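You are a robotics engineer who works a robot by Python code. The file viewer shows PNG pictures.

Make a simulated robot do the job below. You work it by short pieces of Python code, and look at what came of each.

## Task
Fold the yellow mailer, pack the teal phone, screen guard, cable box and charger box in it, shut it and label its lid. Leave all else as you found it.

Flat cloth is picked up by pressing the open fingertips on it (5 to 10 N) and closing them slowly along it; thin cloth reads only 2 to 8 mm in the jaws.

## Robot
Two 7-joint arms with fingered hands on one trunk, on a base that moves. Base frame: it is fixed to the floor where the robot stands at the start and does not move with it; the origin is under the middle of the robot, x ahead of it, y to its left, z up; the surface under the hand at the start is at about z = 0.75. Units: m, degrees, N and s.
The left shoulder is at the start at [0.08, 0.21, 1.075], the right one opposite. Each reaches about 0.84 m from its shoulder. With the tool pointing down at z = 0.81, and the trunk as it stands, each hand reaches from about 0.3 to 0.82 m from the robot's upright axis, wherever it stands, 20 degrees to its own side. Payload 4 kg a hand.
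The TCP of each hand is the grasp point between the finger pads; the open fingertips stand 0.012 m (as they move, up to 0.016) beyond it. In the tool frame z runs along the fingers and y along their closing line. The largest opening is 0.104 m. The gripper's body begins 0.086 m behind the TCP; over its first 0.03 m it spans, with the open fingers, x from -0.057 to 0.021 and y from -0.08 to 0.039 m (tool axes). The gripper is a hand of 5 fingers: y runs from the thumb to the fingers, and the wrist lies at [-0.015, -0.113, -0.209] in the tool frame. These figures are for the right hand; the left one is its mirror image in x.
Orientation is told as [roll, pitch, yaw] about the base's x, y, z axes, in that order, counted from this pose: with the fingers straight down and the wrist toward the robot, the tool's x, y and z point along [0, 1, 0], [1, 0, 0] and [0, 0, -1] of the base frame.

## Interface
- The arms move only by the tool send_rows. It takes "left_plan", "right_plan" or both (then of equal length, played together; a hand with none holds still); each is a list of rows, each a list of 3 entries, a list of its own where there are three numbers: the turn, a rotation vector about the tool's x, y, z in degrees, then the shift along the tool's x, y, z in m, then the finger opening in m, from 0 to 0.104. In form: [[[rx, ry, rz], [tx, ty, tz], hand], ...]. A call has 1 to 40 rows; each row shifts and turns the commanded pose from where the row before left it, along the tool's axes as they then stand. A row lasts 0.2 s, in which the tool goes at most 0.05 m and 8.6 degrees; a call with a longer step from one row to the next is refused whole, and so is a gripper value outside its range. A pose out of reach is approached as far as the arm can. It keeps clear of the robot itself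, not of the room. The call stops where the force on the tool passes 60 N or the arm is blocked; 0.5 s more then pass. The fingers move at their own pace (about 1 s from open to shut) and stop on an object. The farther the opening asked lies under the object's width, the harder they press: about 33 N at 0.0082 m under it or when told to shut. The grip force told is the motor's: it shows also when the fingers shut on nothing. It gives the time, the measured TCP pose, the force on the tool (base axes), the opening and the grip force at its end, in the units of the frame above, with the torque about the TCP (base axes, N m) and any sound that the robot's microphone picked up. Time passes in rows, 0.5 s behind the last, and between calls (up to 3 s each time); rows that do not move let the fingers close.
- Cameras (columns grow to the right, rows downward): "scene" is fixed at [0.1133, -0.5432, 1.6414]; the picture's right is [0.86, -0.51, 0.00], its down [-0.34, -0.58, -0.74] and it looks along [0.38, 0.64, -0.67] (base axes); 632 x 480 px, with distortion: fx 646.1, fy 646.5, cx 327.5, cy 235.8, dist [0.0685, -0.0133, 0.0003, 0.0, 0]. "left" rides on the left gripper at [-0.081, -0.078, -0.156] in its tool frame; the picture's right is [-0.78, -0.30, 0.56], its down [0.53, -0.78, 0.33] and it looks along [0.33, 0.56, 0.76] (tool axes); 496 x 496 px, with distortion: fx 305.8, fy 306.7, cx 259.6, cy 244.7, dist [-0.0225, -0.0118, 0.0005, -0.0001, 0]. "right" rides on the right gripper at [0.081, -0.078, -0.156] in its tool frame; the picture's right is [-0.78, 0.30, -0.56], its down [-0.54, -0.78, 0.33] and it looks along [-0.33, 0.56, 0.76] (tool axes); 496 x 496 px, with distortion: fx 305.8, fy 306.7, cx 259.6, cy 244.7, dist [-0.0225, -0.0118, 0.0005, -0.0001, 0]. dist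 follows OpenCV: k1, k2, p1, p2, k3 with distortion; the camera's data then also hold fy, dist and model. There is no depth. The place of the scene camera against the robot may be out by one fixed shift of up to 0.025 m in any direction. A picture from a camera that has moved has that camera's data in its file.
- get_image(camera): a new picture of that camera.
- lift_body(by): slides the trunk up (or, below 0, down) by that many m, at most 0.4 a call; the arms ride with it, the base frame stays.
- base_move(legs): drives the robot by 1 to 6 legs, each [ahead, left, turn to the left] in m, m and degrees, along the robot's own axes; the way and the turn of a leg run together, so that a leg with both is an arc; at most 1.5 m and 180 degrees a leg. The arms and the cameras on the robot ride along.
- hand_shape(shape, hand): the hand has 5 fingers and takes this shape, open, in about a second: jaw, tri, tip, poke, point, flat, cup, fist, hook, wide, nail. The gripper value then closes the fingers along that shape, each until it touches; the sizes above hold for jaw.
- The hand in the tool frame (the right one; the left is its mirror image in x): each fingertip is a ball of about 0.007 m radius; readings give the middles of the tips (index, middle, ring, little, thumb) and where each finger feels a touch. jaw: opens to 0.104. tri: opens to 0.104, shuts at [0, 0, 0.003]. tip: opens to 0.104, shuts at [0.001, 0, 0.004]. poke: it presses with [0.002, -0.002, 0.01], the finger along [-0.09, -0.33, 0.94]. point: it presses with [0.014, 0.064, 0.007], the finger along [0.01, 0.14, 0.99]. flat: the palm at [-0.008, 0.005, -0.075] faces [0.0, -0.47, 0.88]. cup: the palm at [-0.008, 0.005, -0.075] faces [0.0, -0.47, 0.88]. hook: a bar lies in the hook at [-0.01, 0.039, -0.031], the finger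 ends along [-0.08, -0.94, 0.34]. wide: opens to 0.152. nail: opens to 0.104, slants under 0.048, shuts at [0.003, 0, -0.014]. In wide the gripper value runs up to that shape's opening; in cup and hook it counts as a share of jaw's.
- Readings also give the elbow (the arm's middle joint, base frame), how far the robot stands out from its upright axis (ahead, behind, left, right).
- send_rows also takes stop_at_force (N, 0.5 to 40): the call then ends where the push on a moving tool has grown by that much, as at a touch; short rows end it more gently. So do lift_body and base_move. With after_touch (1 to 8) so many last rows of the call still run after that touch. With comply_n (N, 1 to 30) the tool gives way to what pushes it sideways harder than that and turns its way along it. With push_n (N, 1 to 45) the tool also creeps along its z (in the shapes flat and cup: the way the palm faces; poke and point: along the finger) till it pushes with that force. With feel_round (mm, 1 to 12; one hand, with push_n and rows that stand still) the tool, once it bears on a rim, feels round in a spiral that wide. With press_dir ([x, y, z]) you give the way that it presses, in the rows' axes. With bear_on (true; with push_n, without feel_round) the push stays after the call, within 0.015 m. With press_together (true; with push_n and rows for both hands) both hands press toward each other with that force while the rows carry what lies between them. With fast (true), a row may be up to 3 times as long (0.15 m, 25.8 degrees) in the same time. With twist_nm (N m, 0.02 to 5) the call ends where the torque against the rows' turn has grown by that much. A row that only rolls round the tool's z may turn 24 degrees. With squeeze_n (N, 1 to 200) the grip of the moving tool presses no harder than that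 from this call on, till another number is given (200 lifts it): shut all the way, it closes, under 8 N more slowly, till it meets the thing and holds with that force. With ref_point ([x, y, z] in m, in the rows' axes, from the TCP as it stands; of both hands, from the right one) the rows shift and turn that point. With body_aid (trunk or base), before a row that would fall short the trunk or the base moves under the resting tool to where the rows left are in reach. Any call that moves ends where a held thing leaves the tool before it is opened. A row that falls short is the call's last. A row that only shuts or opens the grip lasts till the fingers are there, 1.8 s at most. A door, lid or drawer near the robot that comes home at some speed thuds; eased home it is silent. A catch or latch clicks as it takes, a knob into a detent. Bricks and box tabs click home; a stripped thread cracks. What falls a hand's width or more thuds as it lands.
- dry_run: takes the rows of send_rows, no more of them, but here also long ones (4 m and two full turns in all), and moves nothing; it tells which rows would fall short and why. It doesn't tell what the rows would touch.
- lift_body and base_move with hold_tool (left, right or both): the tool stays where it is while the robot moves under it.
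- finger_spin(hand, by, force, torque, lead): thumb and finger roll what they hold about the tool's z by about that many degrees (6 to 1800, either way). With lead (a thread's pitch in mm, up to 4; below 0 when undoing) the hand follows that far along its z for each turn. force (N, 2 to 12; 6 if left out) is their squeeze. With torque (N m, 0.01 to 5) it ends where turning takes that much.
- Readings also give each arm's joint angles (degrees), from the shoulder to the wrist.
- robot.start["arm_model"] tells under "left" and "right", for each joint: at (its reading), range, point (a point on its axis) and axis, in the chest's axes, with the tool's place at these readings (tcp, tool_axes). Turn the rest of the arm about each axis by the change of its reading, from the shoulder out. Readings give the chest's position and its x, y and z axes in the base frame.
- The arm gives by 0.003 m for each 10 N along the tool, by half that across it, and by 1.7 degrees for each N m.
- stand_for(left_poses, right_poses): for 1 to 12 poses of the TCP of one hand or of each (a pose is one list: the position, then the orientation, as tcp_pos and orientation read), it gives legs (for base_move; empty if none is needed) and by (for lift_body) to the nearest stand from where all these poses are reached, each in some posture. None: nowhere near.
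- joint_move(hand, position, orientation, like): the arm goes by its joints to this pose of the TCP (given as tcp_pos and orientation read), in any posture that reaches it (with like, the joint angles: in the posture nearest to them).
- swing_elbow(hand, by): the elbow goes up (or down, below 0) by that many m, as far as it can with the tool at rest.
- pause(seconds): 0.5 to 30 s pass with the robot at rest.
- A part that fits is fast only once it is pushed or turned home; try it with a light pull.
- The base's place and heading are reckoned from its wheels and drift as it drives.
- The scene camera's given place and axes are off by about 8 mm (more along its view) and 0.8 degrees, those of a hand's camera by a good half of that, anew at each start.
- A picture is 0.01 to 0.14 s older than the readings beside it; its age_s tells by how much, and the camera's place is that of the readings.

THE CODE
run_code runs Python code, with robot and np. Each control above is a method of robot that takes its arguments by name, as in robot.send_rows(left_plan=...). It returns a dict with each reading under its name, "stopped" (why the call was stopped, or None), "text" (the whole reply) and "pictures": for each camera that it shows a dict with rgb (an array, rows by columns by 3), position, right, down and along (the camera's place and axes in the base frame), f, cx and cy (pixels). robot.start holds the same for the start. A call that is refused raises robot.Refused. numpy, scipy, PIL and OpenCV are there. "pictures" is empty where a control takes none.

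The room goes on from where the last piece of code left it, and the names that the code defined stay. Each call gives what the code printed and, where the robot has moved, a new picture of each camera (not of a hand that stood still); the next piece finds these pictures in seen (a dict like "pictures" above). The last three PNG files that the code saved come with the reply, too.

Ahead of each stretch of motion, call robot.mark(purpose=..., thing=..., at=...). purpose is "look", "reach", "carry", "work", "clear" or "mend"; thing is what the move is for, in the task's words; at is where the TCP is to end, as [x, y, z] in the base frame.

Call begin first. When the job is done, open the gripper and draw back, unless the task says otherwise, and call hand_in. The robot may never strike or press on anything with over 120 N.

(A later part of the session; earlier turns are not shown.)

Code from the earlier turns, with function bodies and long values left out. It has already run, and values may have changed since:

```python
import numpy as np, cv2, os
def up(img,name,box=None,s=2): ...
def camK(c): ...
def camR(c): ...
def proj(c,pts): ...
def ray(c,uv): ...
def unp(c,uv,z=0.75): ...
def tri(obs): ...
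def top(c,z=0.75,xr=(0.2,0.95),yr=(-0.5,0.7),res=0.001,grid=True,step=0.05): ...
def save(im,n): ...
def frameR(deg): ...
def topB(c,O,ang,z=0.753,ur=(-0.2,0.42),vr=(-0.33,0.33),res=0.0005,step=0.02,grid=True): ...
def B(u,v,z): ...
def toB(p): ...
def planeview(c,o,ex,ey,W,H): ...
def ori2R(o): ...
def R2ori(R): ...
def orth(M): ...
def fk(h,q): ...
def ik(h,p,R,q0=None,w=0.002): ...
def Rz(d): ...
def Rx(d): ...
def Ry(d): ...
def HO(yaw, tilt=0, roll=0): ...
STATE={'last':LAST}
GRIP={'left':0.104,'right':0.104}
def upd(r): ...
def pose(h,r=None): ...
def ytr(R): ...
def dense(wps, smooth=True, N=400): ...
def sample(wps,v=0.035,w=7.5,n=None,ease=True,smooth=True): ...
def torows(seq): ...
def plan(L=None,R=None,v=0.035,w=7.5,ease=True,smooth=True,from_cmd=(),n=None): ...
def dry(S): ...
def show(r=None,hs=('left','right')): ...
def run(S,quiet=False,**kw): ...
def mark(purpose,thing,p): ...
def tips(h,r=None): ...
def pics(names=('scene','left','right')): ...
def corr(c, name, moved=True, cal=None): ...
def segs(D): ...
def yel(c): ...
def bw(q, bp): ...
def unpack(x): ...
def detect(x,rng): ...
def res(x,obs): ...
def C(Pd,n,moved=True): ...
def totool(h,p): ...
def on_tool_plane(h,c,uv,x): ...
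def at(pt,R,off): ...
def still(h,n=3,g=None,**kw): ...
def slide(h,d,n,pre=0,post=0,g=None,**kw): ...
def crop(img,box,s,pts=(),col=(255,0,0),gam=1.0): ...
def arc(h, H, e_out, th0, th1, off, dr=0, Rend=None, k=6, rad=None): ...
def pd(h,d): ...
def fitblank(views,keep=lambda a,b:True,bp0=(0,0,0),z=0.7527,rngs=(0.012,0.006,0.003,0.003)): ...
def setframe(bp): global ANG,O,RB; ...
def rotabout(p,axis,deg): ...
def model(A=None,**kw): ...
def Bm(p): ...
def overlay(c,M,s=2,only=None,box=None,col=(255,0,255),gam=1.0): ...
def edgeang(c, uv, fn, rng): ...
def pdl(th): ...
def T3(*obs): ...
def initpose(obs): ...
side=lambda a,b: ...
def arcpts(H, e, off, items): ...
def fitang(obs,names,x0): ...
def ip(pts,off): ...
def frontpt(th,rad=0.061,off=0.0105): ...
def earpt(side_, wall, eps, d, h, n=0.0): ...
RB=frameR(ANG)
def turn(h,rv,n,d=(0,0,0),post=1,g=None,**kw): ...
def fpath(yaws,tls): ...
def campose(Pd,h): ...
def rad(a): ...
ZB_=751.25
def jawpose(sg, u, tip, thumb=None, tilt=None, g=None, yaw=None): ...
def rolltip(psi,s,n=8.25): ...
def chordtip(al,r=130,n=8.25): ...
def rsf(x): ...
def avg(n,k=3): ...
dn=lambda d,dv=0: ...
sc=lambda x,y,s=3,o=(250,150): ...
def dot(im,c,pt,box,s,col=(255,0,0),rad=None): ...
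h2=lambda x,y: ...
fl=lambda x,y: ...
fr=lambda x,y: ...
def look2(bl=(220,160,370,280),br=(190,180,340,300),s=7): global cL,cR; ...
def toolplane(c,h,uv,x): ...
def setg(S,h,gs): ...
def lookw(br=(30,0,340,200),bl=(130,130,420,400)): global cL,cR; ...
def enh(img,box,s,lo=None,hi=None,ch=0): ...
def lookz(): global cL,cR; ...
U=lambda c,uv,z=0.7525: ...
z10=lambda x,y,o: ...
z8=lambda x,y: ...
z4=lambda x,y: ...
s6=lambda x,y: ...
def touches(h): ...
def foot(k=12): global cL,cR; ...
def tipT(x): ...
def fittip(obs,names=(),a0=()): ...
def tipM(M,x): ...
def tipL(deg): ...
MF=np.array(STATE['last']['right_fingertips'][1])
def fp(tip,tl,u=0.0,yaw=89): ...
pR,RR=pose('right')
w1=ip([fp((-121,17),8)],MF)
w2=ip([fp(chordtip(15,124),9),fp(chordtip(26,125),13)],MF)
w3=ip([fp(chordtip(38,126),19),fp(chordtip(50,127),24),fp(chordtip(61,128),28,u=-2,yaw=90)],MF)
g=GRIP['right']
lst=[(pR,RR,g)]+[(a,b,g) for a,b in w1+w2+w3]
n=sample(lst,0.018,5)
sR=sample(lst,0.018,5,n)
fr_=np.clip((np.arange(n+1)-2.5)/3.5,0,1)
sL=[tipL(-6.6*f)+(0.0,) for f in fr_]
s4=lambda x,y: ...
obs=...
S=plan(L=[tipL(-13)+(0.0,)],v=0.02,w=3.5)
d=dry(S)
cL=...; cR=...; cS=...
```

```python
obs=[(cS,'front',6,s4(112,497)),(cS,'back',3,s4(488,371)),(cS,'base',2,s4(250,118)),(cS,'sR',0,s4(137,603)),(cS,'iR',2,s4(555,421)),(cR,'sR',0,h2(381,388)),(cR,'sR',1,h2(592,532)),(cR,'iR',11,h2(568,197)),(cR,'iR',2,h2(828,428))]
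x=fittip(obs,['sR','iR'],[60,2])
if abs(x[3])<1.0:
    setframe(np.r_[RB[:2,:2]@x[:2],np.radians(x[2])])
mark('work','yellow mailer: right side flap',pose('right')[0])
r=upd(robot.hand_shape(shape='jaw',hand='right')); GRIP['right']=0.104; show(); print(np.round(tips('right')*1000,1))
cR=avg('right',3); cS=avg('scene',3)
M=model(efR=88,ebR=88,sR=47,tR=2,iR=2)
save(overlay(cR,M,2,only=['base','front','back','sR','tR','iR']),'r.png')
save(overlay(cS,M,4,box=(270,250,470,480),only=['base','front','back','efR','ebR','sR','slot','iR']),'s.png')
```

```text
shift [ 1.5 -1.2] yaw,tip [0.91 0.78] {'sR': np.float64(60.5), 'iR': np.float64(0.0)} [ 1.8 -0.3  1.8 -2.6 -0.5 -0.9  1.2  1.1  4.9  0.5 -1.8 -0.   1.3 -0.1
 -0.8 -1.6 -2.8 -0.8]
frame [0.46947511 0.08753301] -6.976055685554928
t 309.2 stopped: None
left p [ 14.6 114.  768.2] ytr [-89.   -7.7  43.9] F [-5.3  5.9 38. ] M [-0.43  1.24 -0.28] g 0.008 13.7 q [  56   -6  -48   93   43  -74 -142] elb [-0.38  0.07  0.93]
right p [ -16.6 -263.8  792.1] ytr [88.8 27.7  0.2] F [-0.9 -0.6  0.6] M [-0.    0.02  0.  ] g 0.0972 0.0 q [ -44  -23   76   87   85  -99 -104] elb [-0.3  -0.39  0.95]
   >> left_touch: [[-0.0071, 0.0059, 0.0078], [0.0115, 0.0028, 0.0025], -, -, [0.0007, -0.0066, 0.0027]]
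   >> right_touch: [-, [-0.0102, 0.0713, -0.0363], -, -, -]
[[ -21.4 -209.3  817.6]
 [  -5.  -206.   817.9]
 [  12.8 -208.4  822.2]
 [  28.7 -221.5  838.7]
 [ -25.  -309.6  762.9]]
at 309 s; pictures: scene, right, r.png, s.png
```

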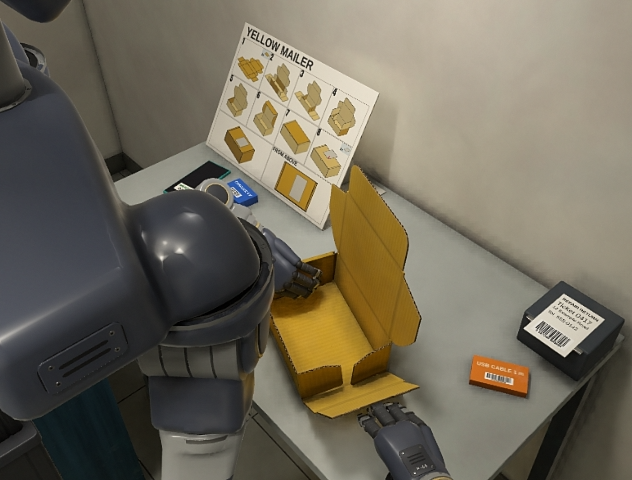

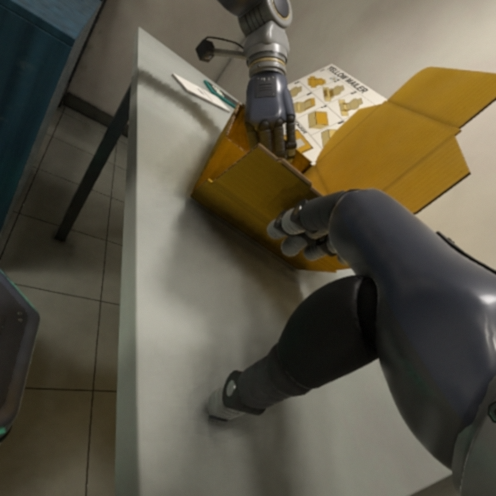

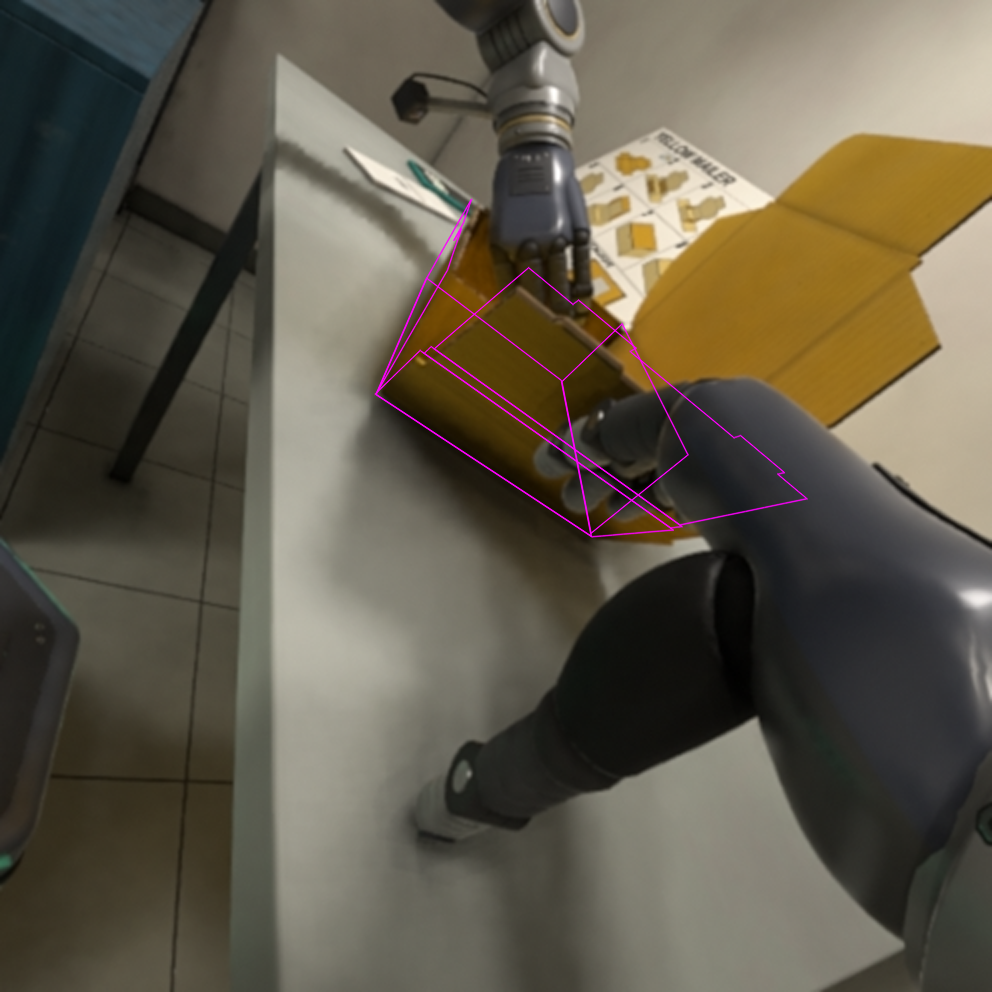

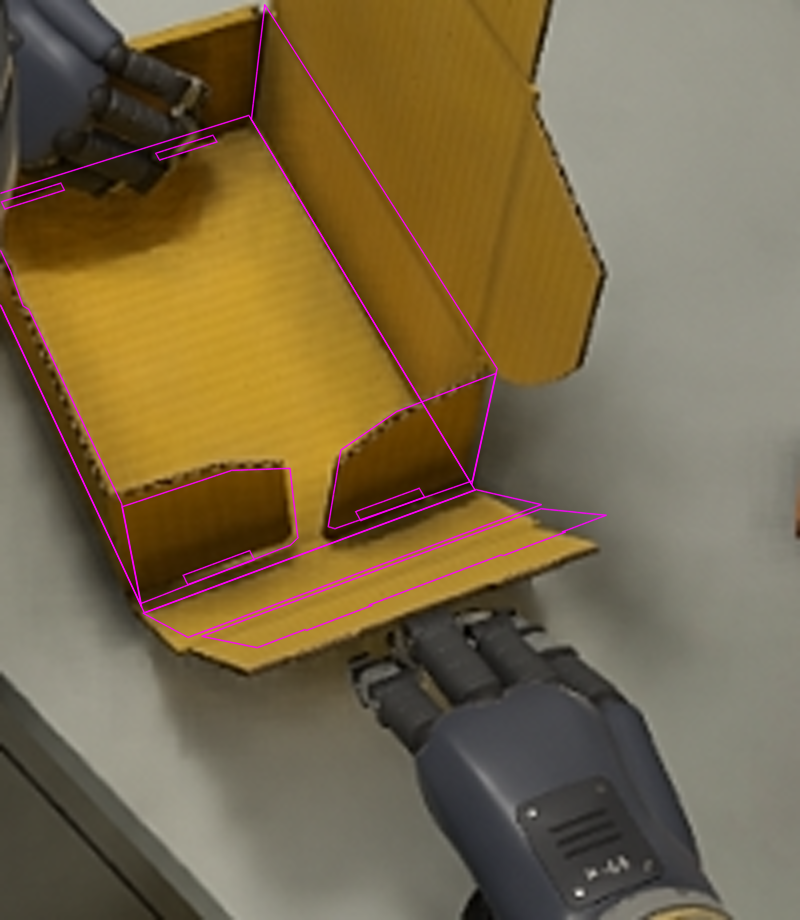

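```python
U0=-12
def rt(psi,s): a,b=rolltip(psi,s); return (a,b+2)
def quant(S,h,g0,step=0.004):
    out=[];last=g0
    for i,(p_,R_,g_) in enumerate(S[h]):
        if abs(g_-last)>=step or (i==len(S[h])-1 and abs(g_-last)>=0.003): last=g_
        out.append((p_,R_,last))
    S[h]=out; return S
wp=[jawpose(-1,U0,chordtip(52,118),tilt=28,g=0.104),jawpose(-1,U0,chordtip(72,117),tilt=28,g=0.104),jawpose(-1,U0,chordtip(90,116),tilt=28,g=0.09),
    jawpose(-1,U0,rt(24,37),tilt=29,g=0.076),jawpose(-1,U0,rt(48,37),tilt=30,g=0.063),jawpose(-1,U0,rt(72,36),tilt=30,g=0.051),jawpose(-1,U0,rt(95,34),(-11.5,57))]
for w_ in wp: print(np.round(w_[0]*1000,1),ytr(w_[1]),round(w_[2],4))
S=quant(plan(R=wp,v=0.014),'right',0.104)
d=dry(S); print(np.round([s[2] for s in S['right']],4))
def lookR(**a):
    global cR,cS,cL
    cR=avg('right',3); cS=avg('scene',3); cL=avg('left',2); M=model(efR=90,ebR=90,**a)
    save(overlay(cR,M,2,only=['base','front','back','sR','tR','iR','slotR']),'r.png')
    save(overlay(cS,M,4,box=(270,250,470,480),only=['base','front','back','sR','tR','iR']),'s.png')
if 'every row is in reach' in d['text']:
    mark('work','yellow mailer: right side flap',S['right'][-1][0])
    run(S,squeeze_n=25); show(hs=('left',)); print(np.round(tips('right')*1000,1)); touches('right')
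    lookR(sR=90,tR=48,iR=47)
```

```text
[ -12.  -250.9  814.5] [90. 28.  0.] 0.104
[ -12.  -215.7  835.4] [90. 28.  0.] 0.104
[ -12.  -173.8  845.9] [90. 28.  0.] 0.09
[ -12.  -149.9  850.5] [90. 29.  0.] 0.076
[ -12.  -127.9  846.2] [90. 30.  0.] 0.063
[ -12.  -111.5  836.5] [90. 30.  0.] 0.051
[ -12.  -104.7  824.9] [90.  27.1  0. ] 0.0434
15 rows; every row is in reach
right fingertips at the last pose, as now bent (base frame): [[0.444, 0.036, 0.849], [0.461, 0.031, 0.845], [0.478, 0.032, 0.851], [0.492, 0.019, 0.867], [0.436, -0.07, 0.795]]
[0.104  0.104  0.104  0.104  0.104  0.104  0.104  0.0972 0.0928 0.0873
 0.0795 0.0716 0.0638 0.0555 0.0471 0.0434]
t 313.0 stopped: None
right p [ -13.  -104.8  826.7] ytr [89.9 27.5 -0.2] F [-0.5 -1.3  1.9] M [ 0.09 -0.03 -0.05] g 0.0405 0.0 q [-41 -17  48 101  77 -78 -85] elb [-0.29 -0.37  0.94]
   >> left_touch: [[-0.0068, 0.0057, 0.0077], [0.0111, 0.0024, 0.0028], -, -, [0.0006, -0.0058, 0.0008]]
   >> right_touch: [-, [-0.0102, 0.0257, 0.0114], -, -, -]
   >> right joints allow a turn about the tool's z of: [110.0, -30.0]
t 313.0 stopped: None
left p [ 14.6 114.  768.2] ytr [-89.   -7.7  43.9] F [-3.6  5.8 38. ] M [-0.39  1.24 -0.24] g 0.008 13.6 q [  56   -6  -48   93   43  -74 -142] elb [-0.38  0.07  0.93]
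   >> left_touch: [[-0.0068, 0.0057, 0.0077], [0.0111, 0.0024, 0.0028], -, -, [0.0006, -0.0058, 0.0008]]
   >> right_touch: [-, [-0.0102, 0.0257, 0.0114], -, -, -]
   >> right joints allow a turn about the tool's z of: [110.0, -30.0]
[[ -19.3  -78.4  836.1]
 [  -2.7  -78.7  836.7]
 [  14.6  -77.8  840.6]
 [  30.4  -82.5  852.3]
 [ -12.9 -127.3  811.9]]
touch [None, [-2.7, -76.8, 828.5], None, None, None]
at 313 s; pictures: scene, right, r.png, s.png
```

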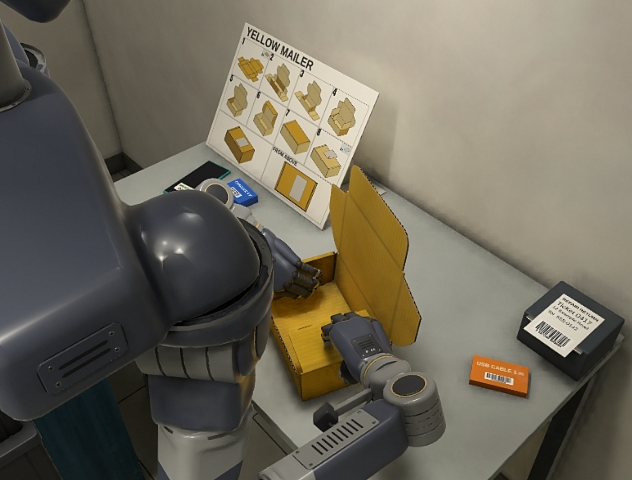

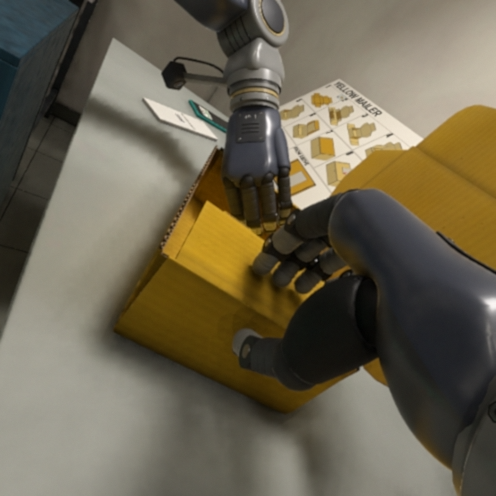

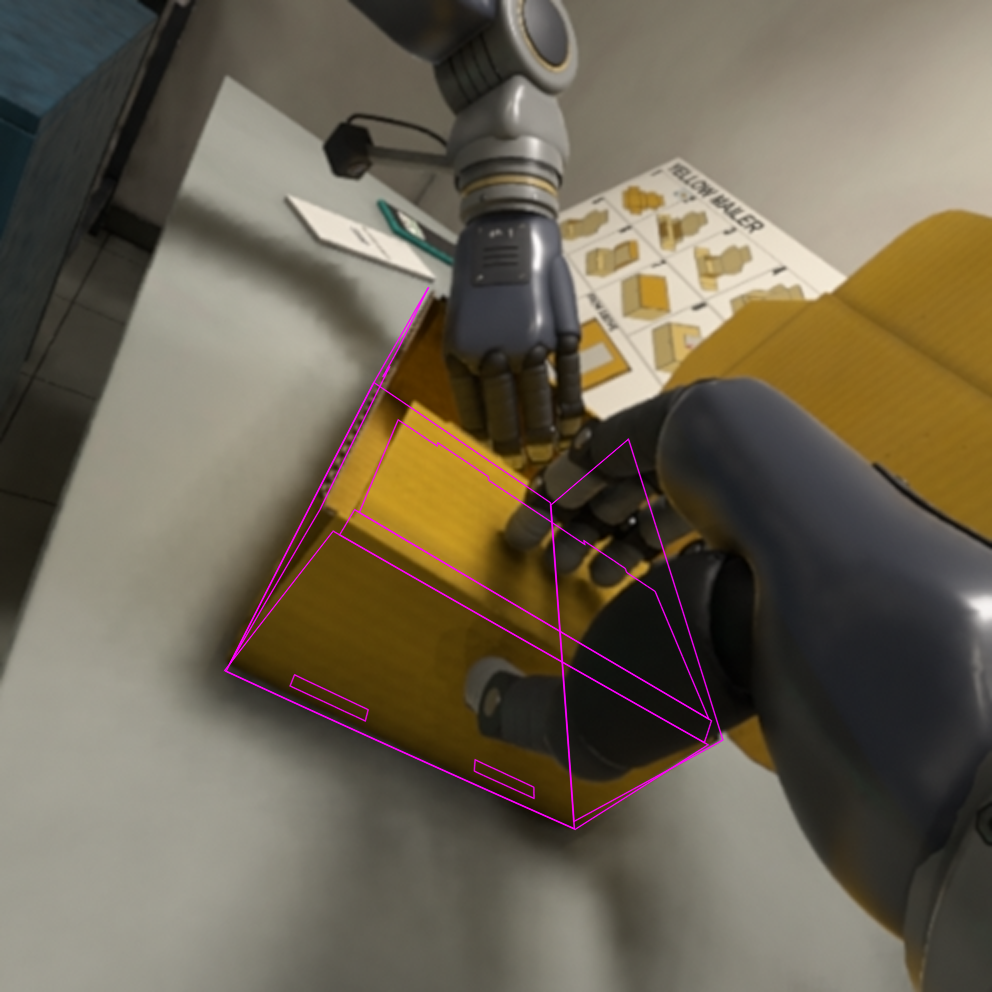

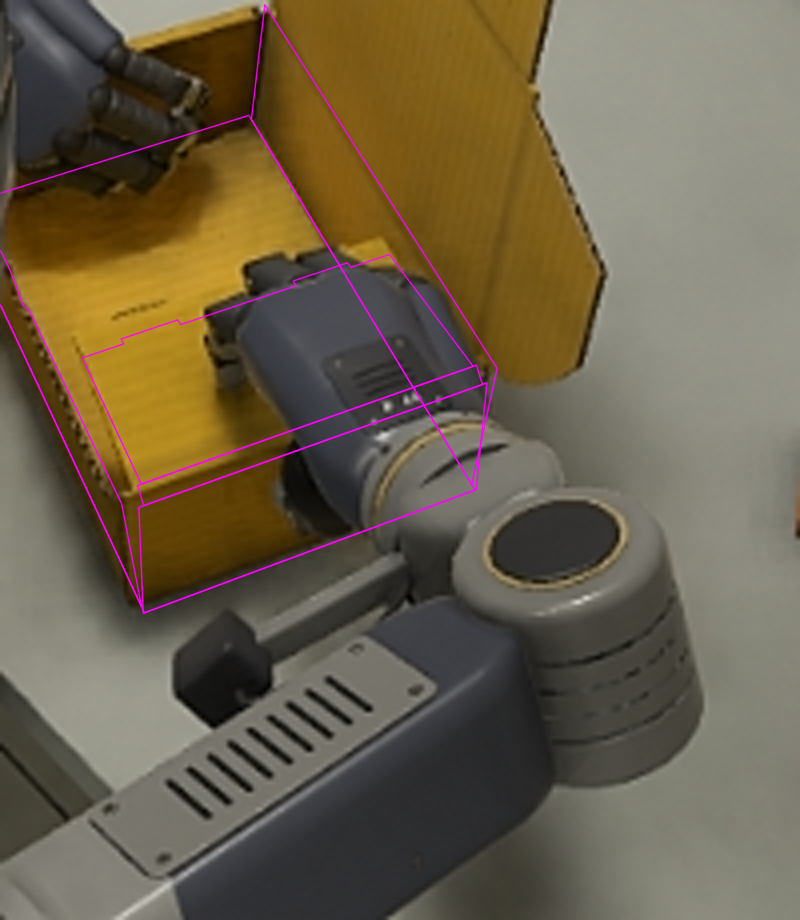

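```python
ge=0.0395
wp=[jawpose(-1,U0,rt(108,36),tilt=17,g=ge),jawpose(-1,U0,rt(123,40),tilt=7,g=ge),jawpose(-1,U0,rt(140,47),tilt=2,g=ge)]
for w_ in wp: print(np.round(w_[0]*1000,1),ytr(w_[1]),np.round((w_[0]+w_[1]@np.array([0,-0.0275,0.003]))*1000,1))
S=plan(R=wp,v=0.008,w=5,ease=False); setg(S,'right',lambda i:GRIP['right'])
d=dry(S)
if 'every row is in reach' in d['text']:
    mark('work','yellow mailer: right side flap',S['right'][-1][0])
    run(S); show(hs=('left',)); print(np.round(tips('right')*1000,1)); touches('right')
    lookR(sR=90,tR=60,iR=80)
```

```text
[ -12.  -101.3  821.2] [90. 17.  0.] [ -12.  -126.8  810.3]
[-12.  -99.9 813.4] [90.  7.  0.] [ -12.  -126.8  807.1]
[ -12.  -100.8  798.8] [90.  2.  0.] [ -12.  -128.2  794.9]
6 rows; every row is in reach
right fingertips at the last pose, as now bent (base frame): [[0.442, 0.014, 0.793], [0.459, 0.012, 0.793], [0.476, 0.012, 0.797], [0.492, 0.012, 0.808], [0.442, -0.042, 0.792]]
t 314.7 stopped: None
right p [ -11.9 -102.9  799.8] ytr [90.2  1.8  0.1] F [-0.3  1.4  3.4] M [0.07 0.03 0.01] g 0.0435 0.1 q [-50  -9  46 107  42 -84 -65] elb [-0.26 -0.35  0.93]
   >> left_touch: [[-0.0066, 0.0054, 0.0084], [0.0111, 0.0025, 0.0036], -, -, [0.0001, -0.0058, 0.0018]]
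   >> right_touch: [[0.0055, 0.0249, 0.0073], [-0.0154, 0.0276, 0.0119], -, -, -]
   >> right joints allow a turn about the tool's z of: [140.0, -40.0]
t 314.7 stopped: None
left p [ 14.6 113.9 768.2] ytr [-88.9  -7.7  44. ] F [-4.1  5.2 39. ] M [-0.39  1.19 -0.22] g 0.008 14.4 q [  56   -6  -48   93   43  -74 -142] elb [-0.39  0.06  0.93]
   >> left_touch: [[-0.0066, 0.0054, 0.0084], [0.0111, 0.0025, 0.0036], -, -, [0.0001, -0.0058, 0.0018]]
   >> right_touch: [[0.0055, 0.0249, 0.0073], [-0.0154, 0.0276, 0.0119], -, -, -]
   >> right joints allow a turn about the tool's z of: [140.0, -40.0]
[[-1.770e+01 -7.390e+01  7.962e+02]
 [-7.000e-01 -7.410e+01  7.967e+02]
 [ 1.560e+01 -7.250e+01  8.005e+02]
 [ 3.020e+01 -7.240e+01  8.127e+02]
 [-1.260e+01 -1.324e+02  7.952e+02]]
touch [[-17.5, -77.8, 793.3], [3.4, -74.9, 788.7], None, None, None]
at 315 s; pictures: scene, right, r.png, s.png
```

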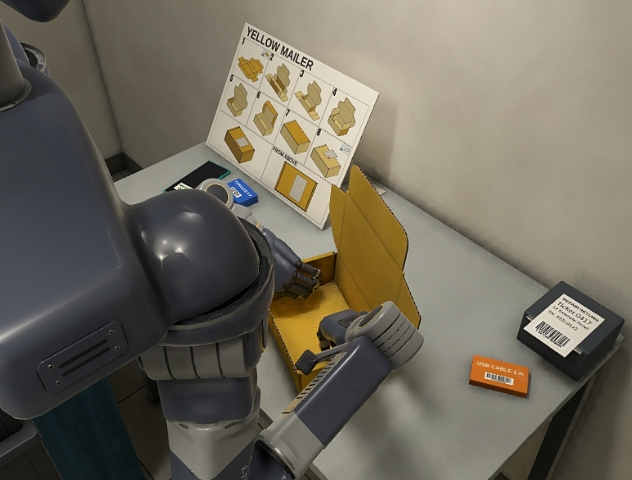

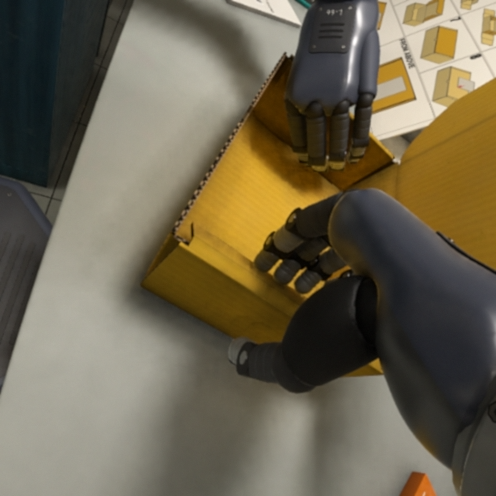

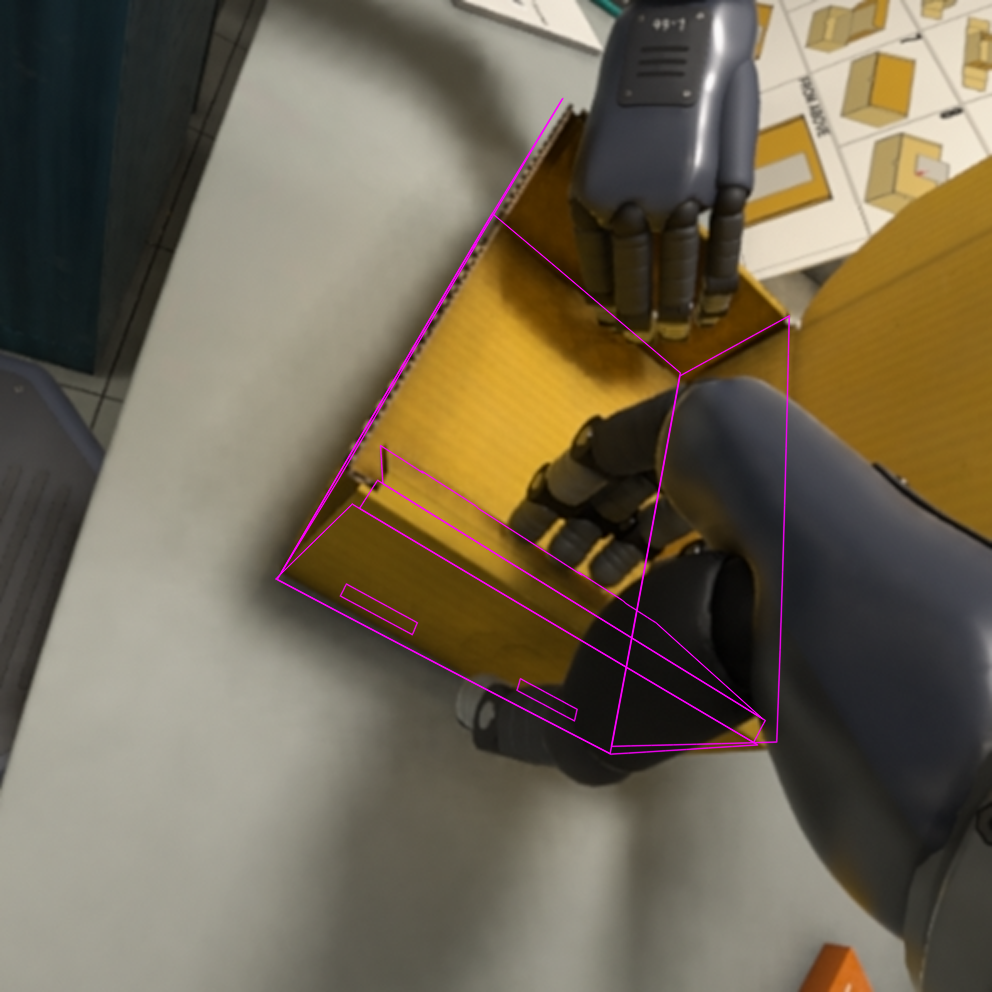

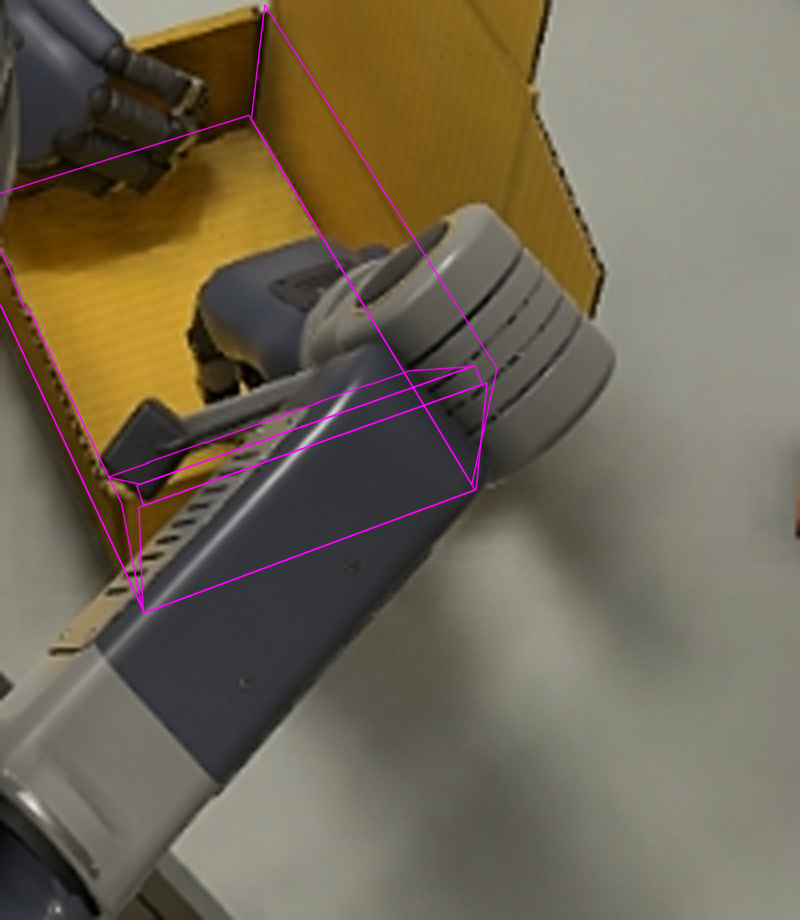

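```python
wp=[(np.array([-4,-107.5,786])/1000,HO(90,3,-12),0.033),(np.array([5,-113,783])/1000,HO(90,6,-27),0.023),(np.array([13,-114.5,781])/1000,HO(90,8,-42),0.016)]
S=quant(plan(R=wp,v=0.009,w=6),'right',GRIP['right'],0.0035); print(np.round([s[2] for s in S['right']],4))
d=dry(S)
if 'every row is in reach' in d['text']:
    mark('work','yellow mailer: right double wall',S['right'][-1][0])
    run(S); show(hs=('left',)); print(np.round(tips('right')*1000,1)); touches('right')
    lookR(sR=90,tR=60,iR=112)
```

```text
[0.0434 0.0434 0.0369 0.0325 0.029  0.0254 0.0254 0.0197 0.0197 0.016 ]
9 rows; every row is in reach
right fingertips at the last pose, as now bent (base frame): [[0.47, 0.001, 0.774], [0.483, -0.002, 0.786], [0.492, -0.004, 0.8], [0.495, -0.006, 0.819], [0.467, -0.058, 0.771]]
t 317.0 stopped: None
right p [   7.1 -109.9  778.8] ytr [ 90.4   7.6 -41.6] F [-4.9  6.4  1.7] M [0.04 0.05 0.13] g 0.025 17.9 q [-43 -36  16 108  32 -16 -74] elb [-0.32 -0.46  0.99]
   >> left_touch: [[-0.0073, 0.0057, 0.0077], [0.0104, 0.0014, 0.0034], -, -, [0.0015, -0.0071, 0.0026]]
   >> right_touch: [[0.0061, 0.0169, 0.0037], [-0.0104, 0.0162, 0.0037], [-0.0276, 0.0143, -0.001], -, [0.0017, -0.0043, 0.0009]]
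   >> right joints allow a turn about the tool's z of: [120.0, -150.0]
t 317.0 stopped: None
left p [ 15.5 114.  767.2] ytr [-88.4  -8.   44.1] F [-2.7  2.2 37.2] M [-0.19  1.24  0.02] g 0.0079 14.0 q [  56   -7  -48   93   42  -73 -142] elb [-0.39  0.06  0.93]
   >> left_touch: [[-0.0073, 0.0057, 0.0077], [0.0104, 0.0014, 0.0034], -, -, [0.0015, -0.0071, 0.0026]]
   >> right_touch: [[0.0061, 0.0169, 0.0037], [-0.0104, 0.0162, 0.0037], [-0.0276, 0.0143, -0.001], -, [0.0017, -0.0043, 0.0009]]
   >> right joints allow a turn about the tool's z of: [120.0, -150.0]
[[   6.   -88.1  774. ]
 [  18.   -89.6  785.6]
 [  27.3  -92.8  799.4]
 [  31.2  -97.1  818.4]
 [   6.1 -119.5  776.7]]
touch [[4.9, -92.2, 774.3], [17.3, -94.3, 785.0], [27.0, -98.1, 799.6], None, [6.5, -113.9, 776.4]]
at 318 s; pictures: scene, right, r.png, s.png
```

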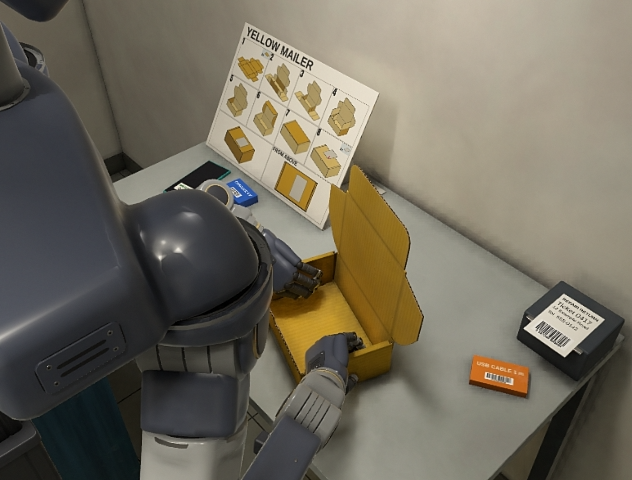

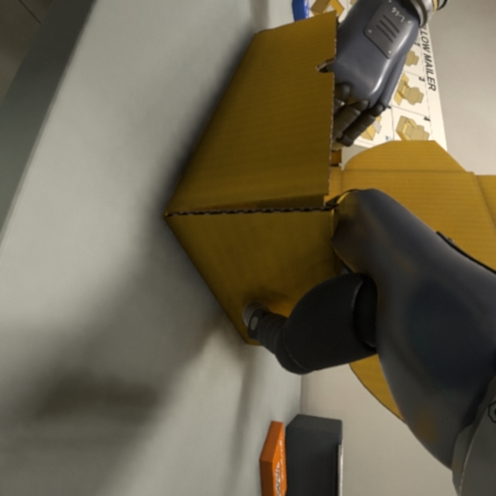

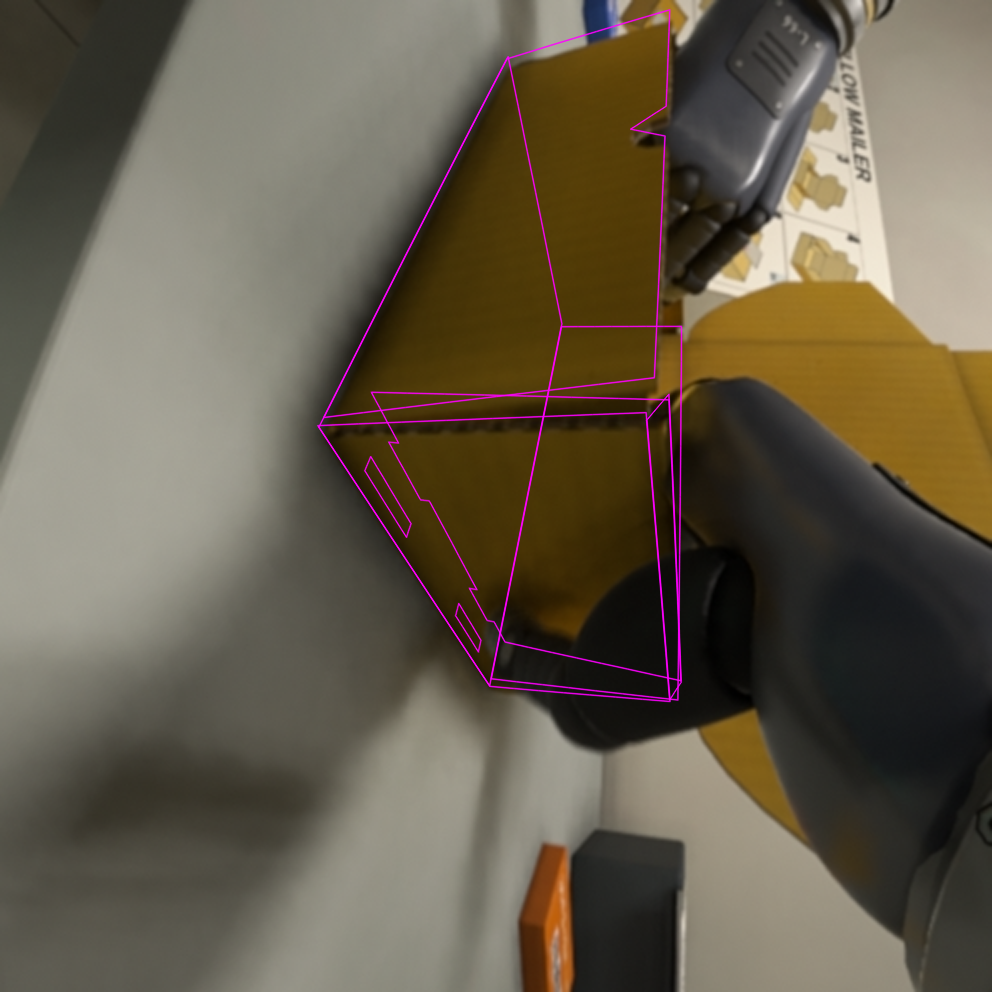

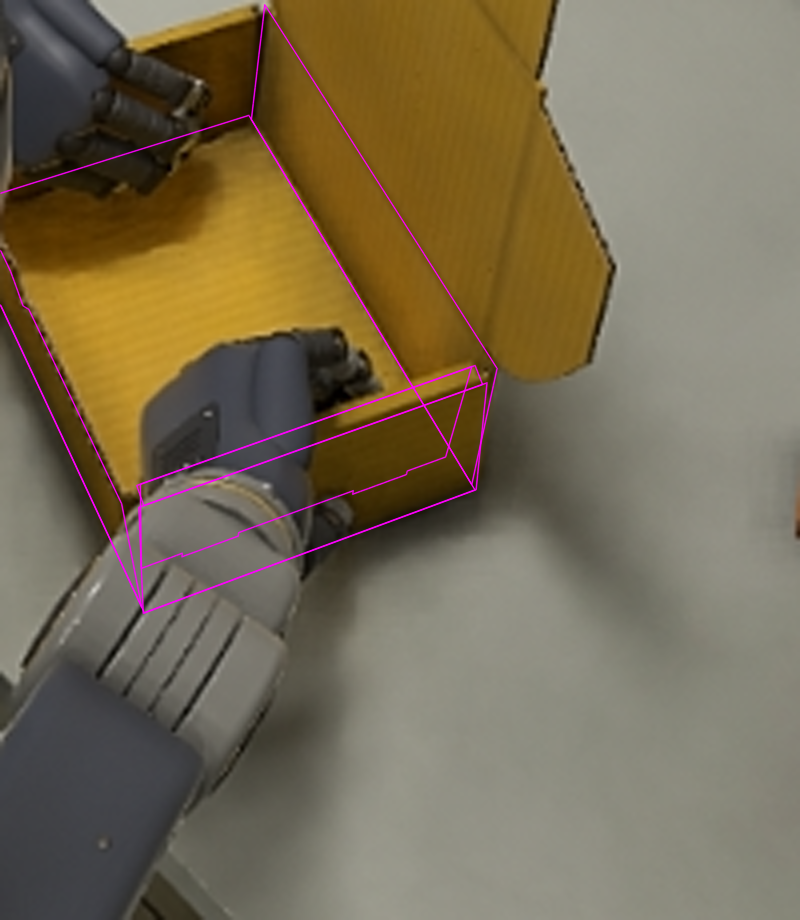

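```python
cR=avg('right',10); cS=avg('scene',10); cL=avg('left',4)
save(np.hstack([crop(cR['rgb'],(300,180,360,240),13,gam=0.5),crop(cR['rgb'],(150,185,210,245),13,gam=0.5)]),'r.png')
save(np.hstack([crop(cS['rgb'],(340,315,410,385),11,gam=0.6),crop(cS['rgb'],(275,345,345,415),11,gam=0.6)]),'s.png')
save(crop(cL['rgb'],(0,0,400,400),2,gam=0.6),'l.png')
```

```text
at 318 s; pictures: r.png, s.png, l.png
```

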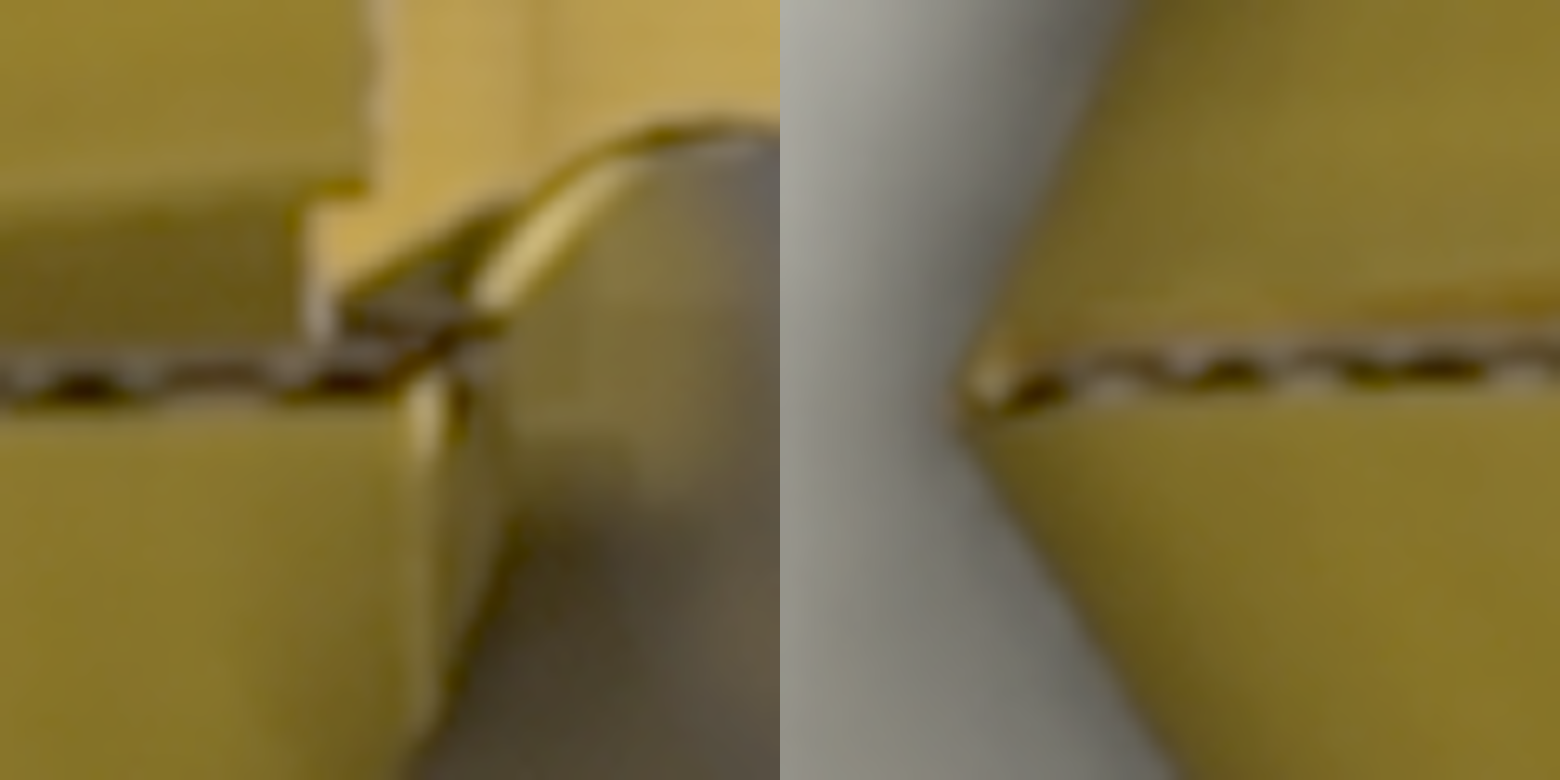

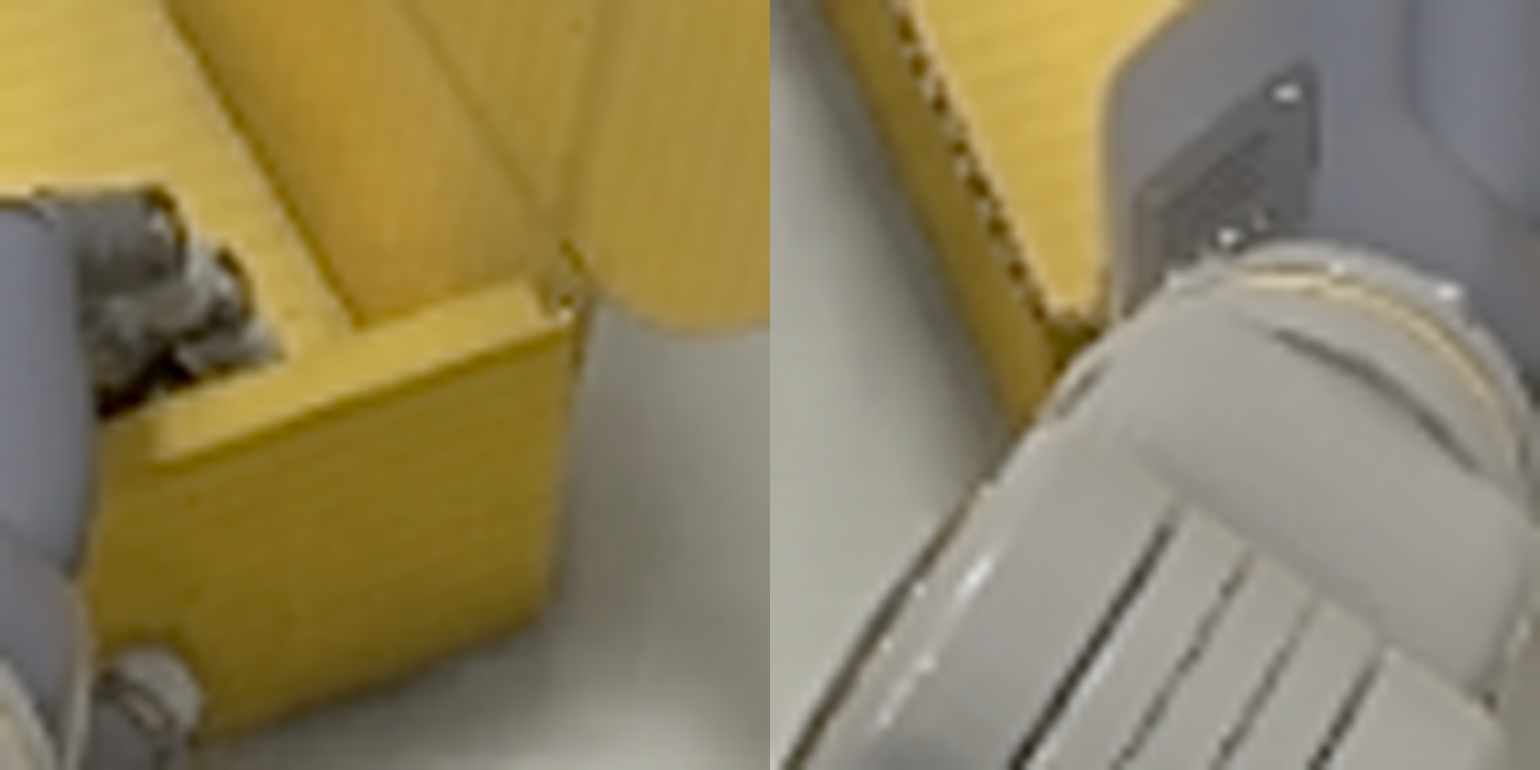

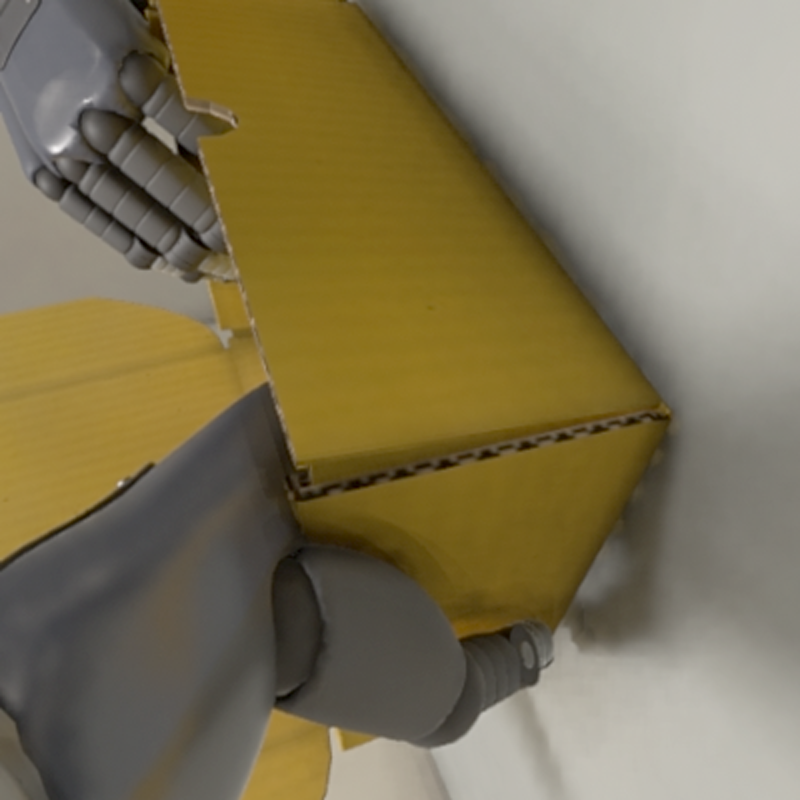

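```python
still('right',3,g=0.0,squeeze_n=33); show(hs=('left',)); print(np.round(tips('right')*1000,1)); touches('right')
def lookz2():
    global cR,cS
    cR=avg('right',6); cS=avg('scene',6)
    save(np.hstack([crop(cR['rgb'],(300,180,360,240),13,gam=0.5),crop(cS['rgb'],(330,305,408,383),10,gam=0.6)]),'r.png')
lookz2()
```

```text
t 319.1 stopped: None
right p [   8.8 -114.7  779.1] ytr [ 90.4   7.3 -41.6] F [-4.3  2.9  2.6] M [-0.22  0.02  0.17] g 0.0127 33.3 q [-43 -36  17 108  32 -16 -74] elb [-0.32 -0.46  1.  ]
   >> left_mean force: [-2.13, 3.05, 36.73]
   >> left_touch: [[-0.0052, 0.0059, 0.0079], [0.0108, 0.0015, 0.0029], -, -, [0.0008, -0.0069, 0.0026]]
   >> right_mean force: [-4.38, 2.02, 3.15]
   >> right_touch: [[0.0072, 0.0073, 0.0025], [-0.0112, 0.0094, 0.0031], [-0.0279, 0.0111, -0.0011], [-0.0427, 0.0136, -0.0125], [0.0013, -0.0008, 0.0004]]
   >> right joints allow a turn about the tool's z of: [120.0, -150.0]
t 319.1 stopped: None
left p [ 15.5 114.  767.2] ytr [-88.4  -8.   44.1] F [-3.3  2.4 37.3] M [-0.21  1.26  0.01] g 0.0079 13.7 q [  56   -7  -48   93   42  -73 -142] elb [-0.39  0.06  0.93]
   >> left_mean force: [-2.13, 3.05, 36.73]
   >> left_touch: [[-0.0052, 0.0059, 0.0079], [0.0108, 0.0015, 0.0029], -, -, [0.0008, -0.0069, 0.0026]]
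   >> right_mean force: [-4.38, 2.02, 3.15]
   >> right_touch: [[0.0072, 0.0073, 0.0025], [-0.0112, 0.0094, 0.0031], [-0.0279, 0.0111, -0.0011], [-0.0427, 0.0136, -0.0125], [0.0013, -0.0008, 0.0004]]
   >> right joints allow a turn about the tool's z of: [120.0, -150.0]
[[   5.7 -102.3  773.4]
 [  19.2 -101.2  786.1]
 [  28.  -101.2  799. ]
 [  33.  -102.5  819.8]
 [   8.9 -120.7  778. ]]
touch [[5.0, -106.6, 773.4], [19.2, -106.0, 785.4], [28.9, -106.0, 799.7], [32.4, -105.9, 818.2], [8.1, -115.4, 777.8]]
at 319 s; pictures: scene, right, r.png
```

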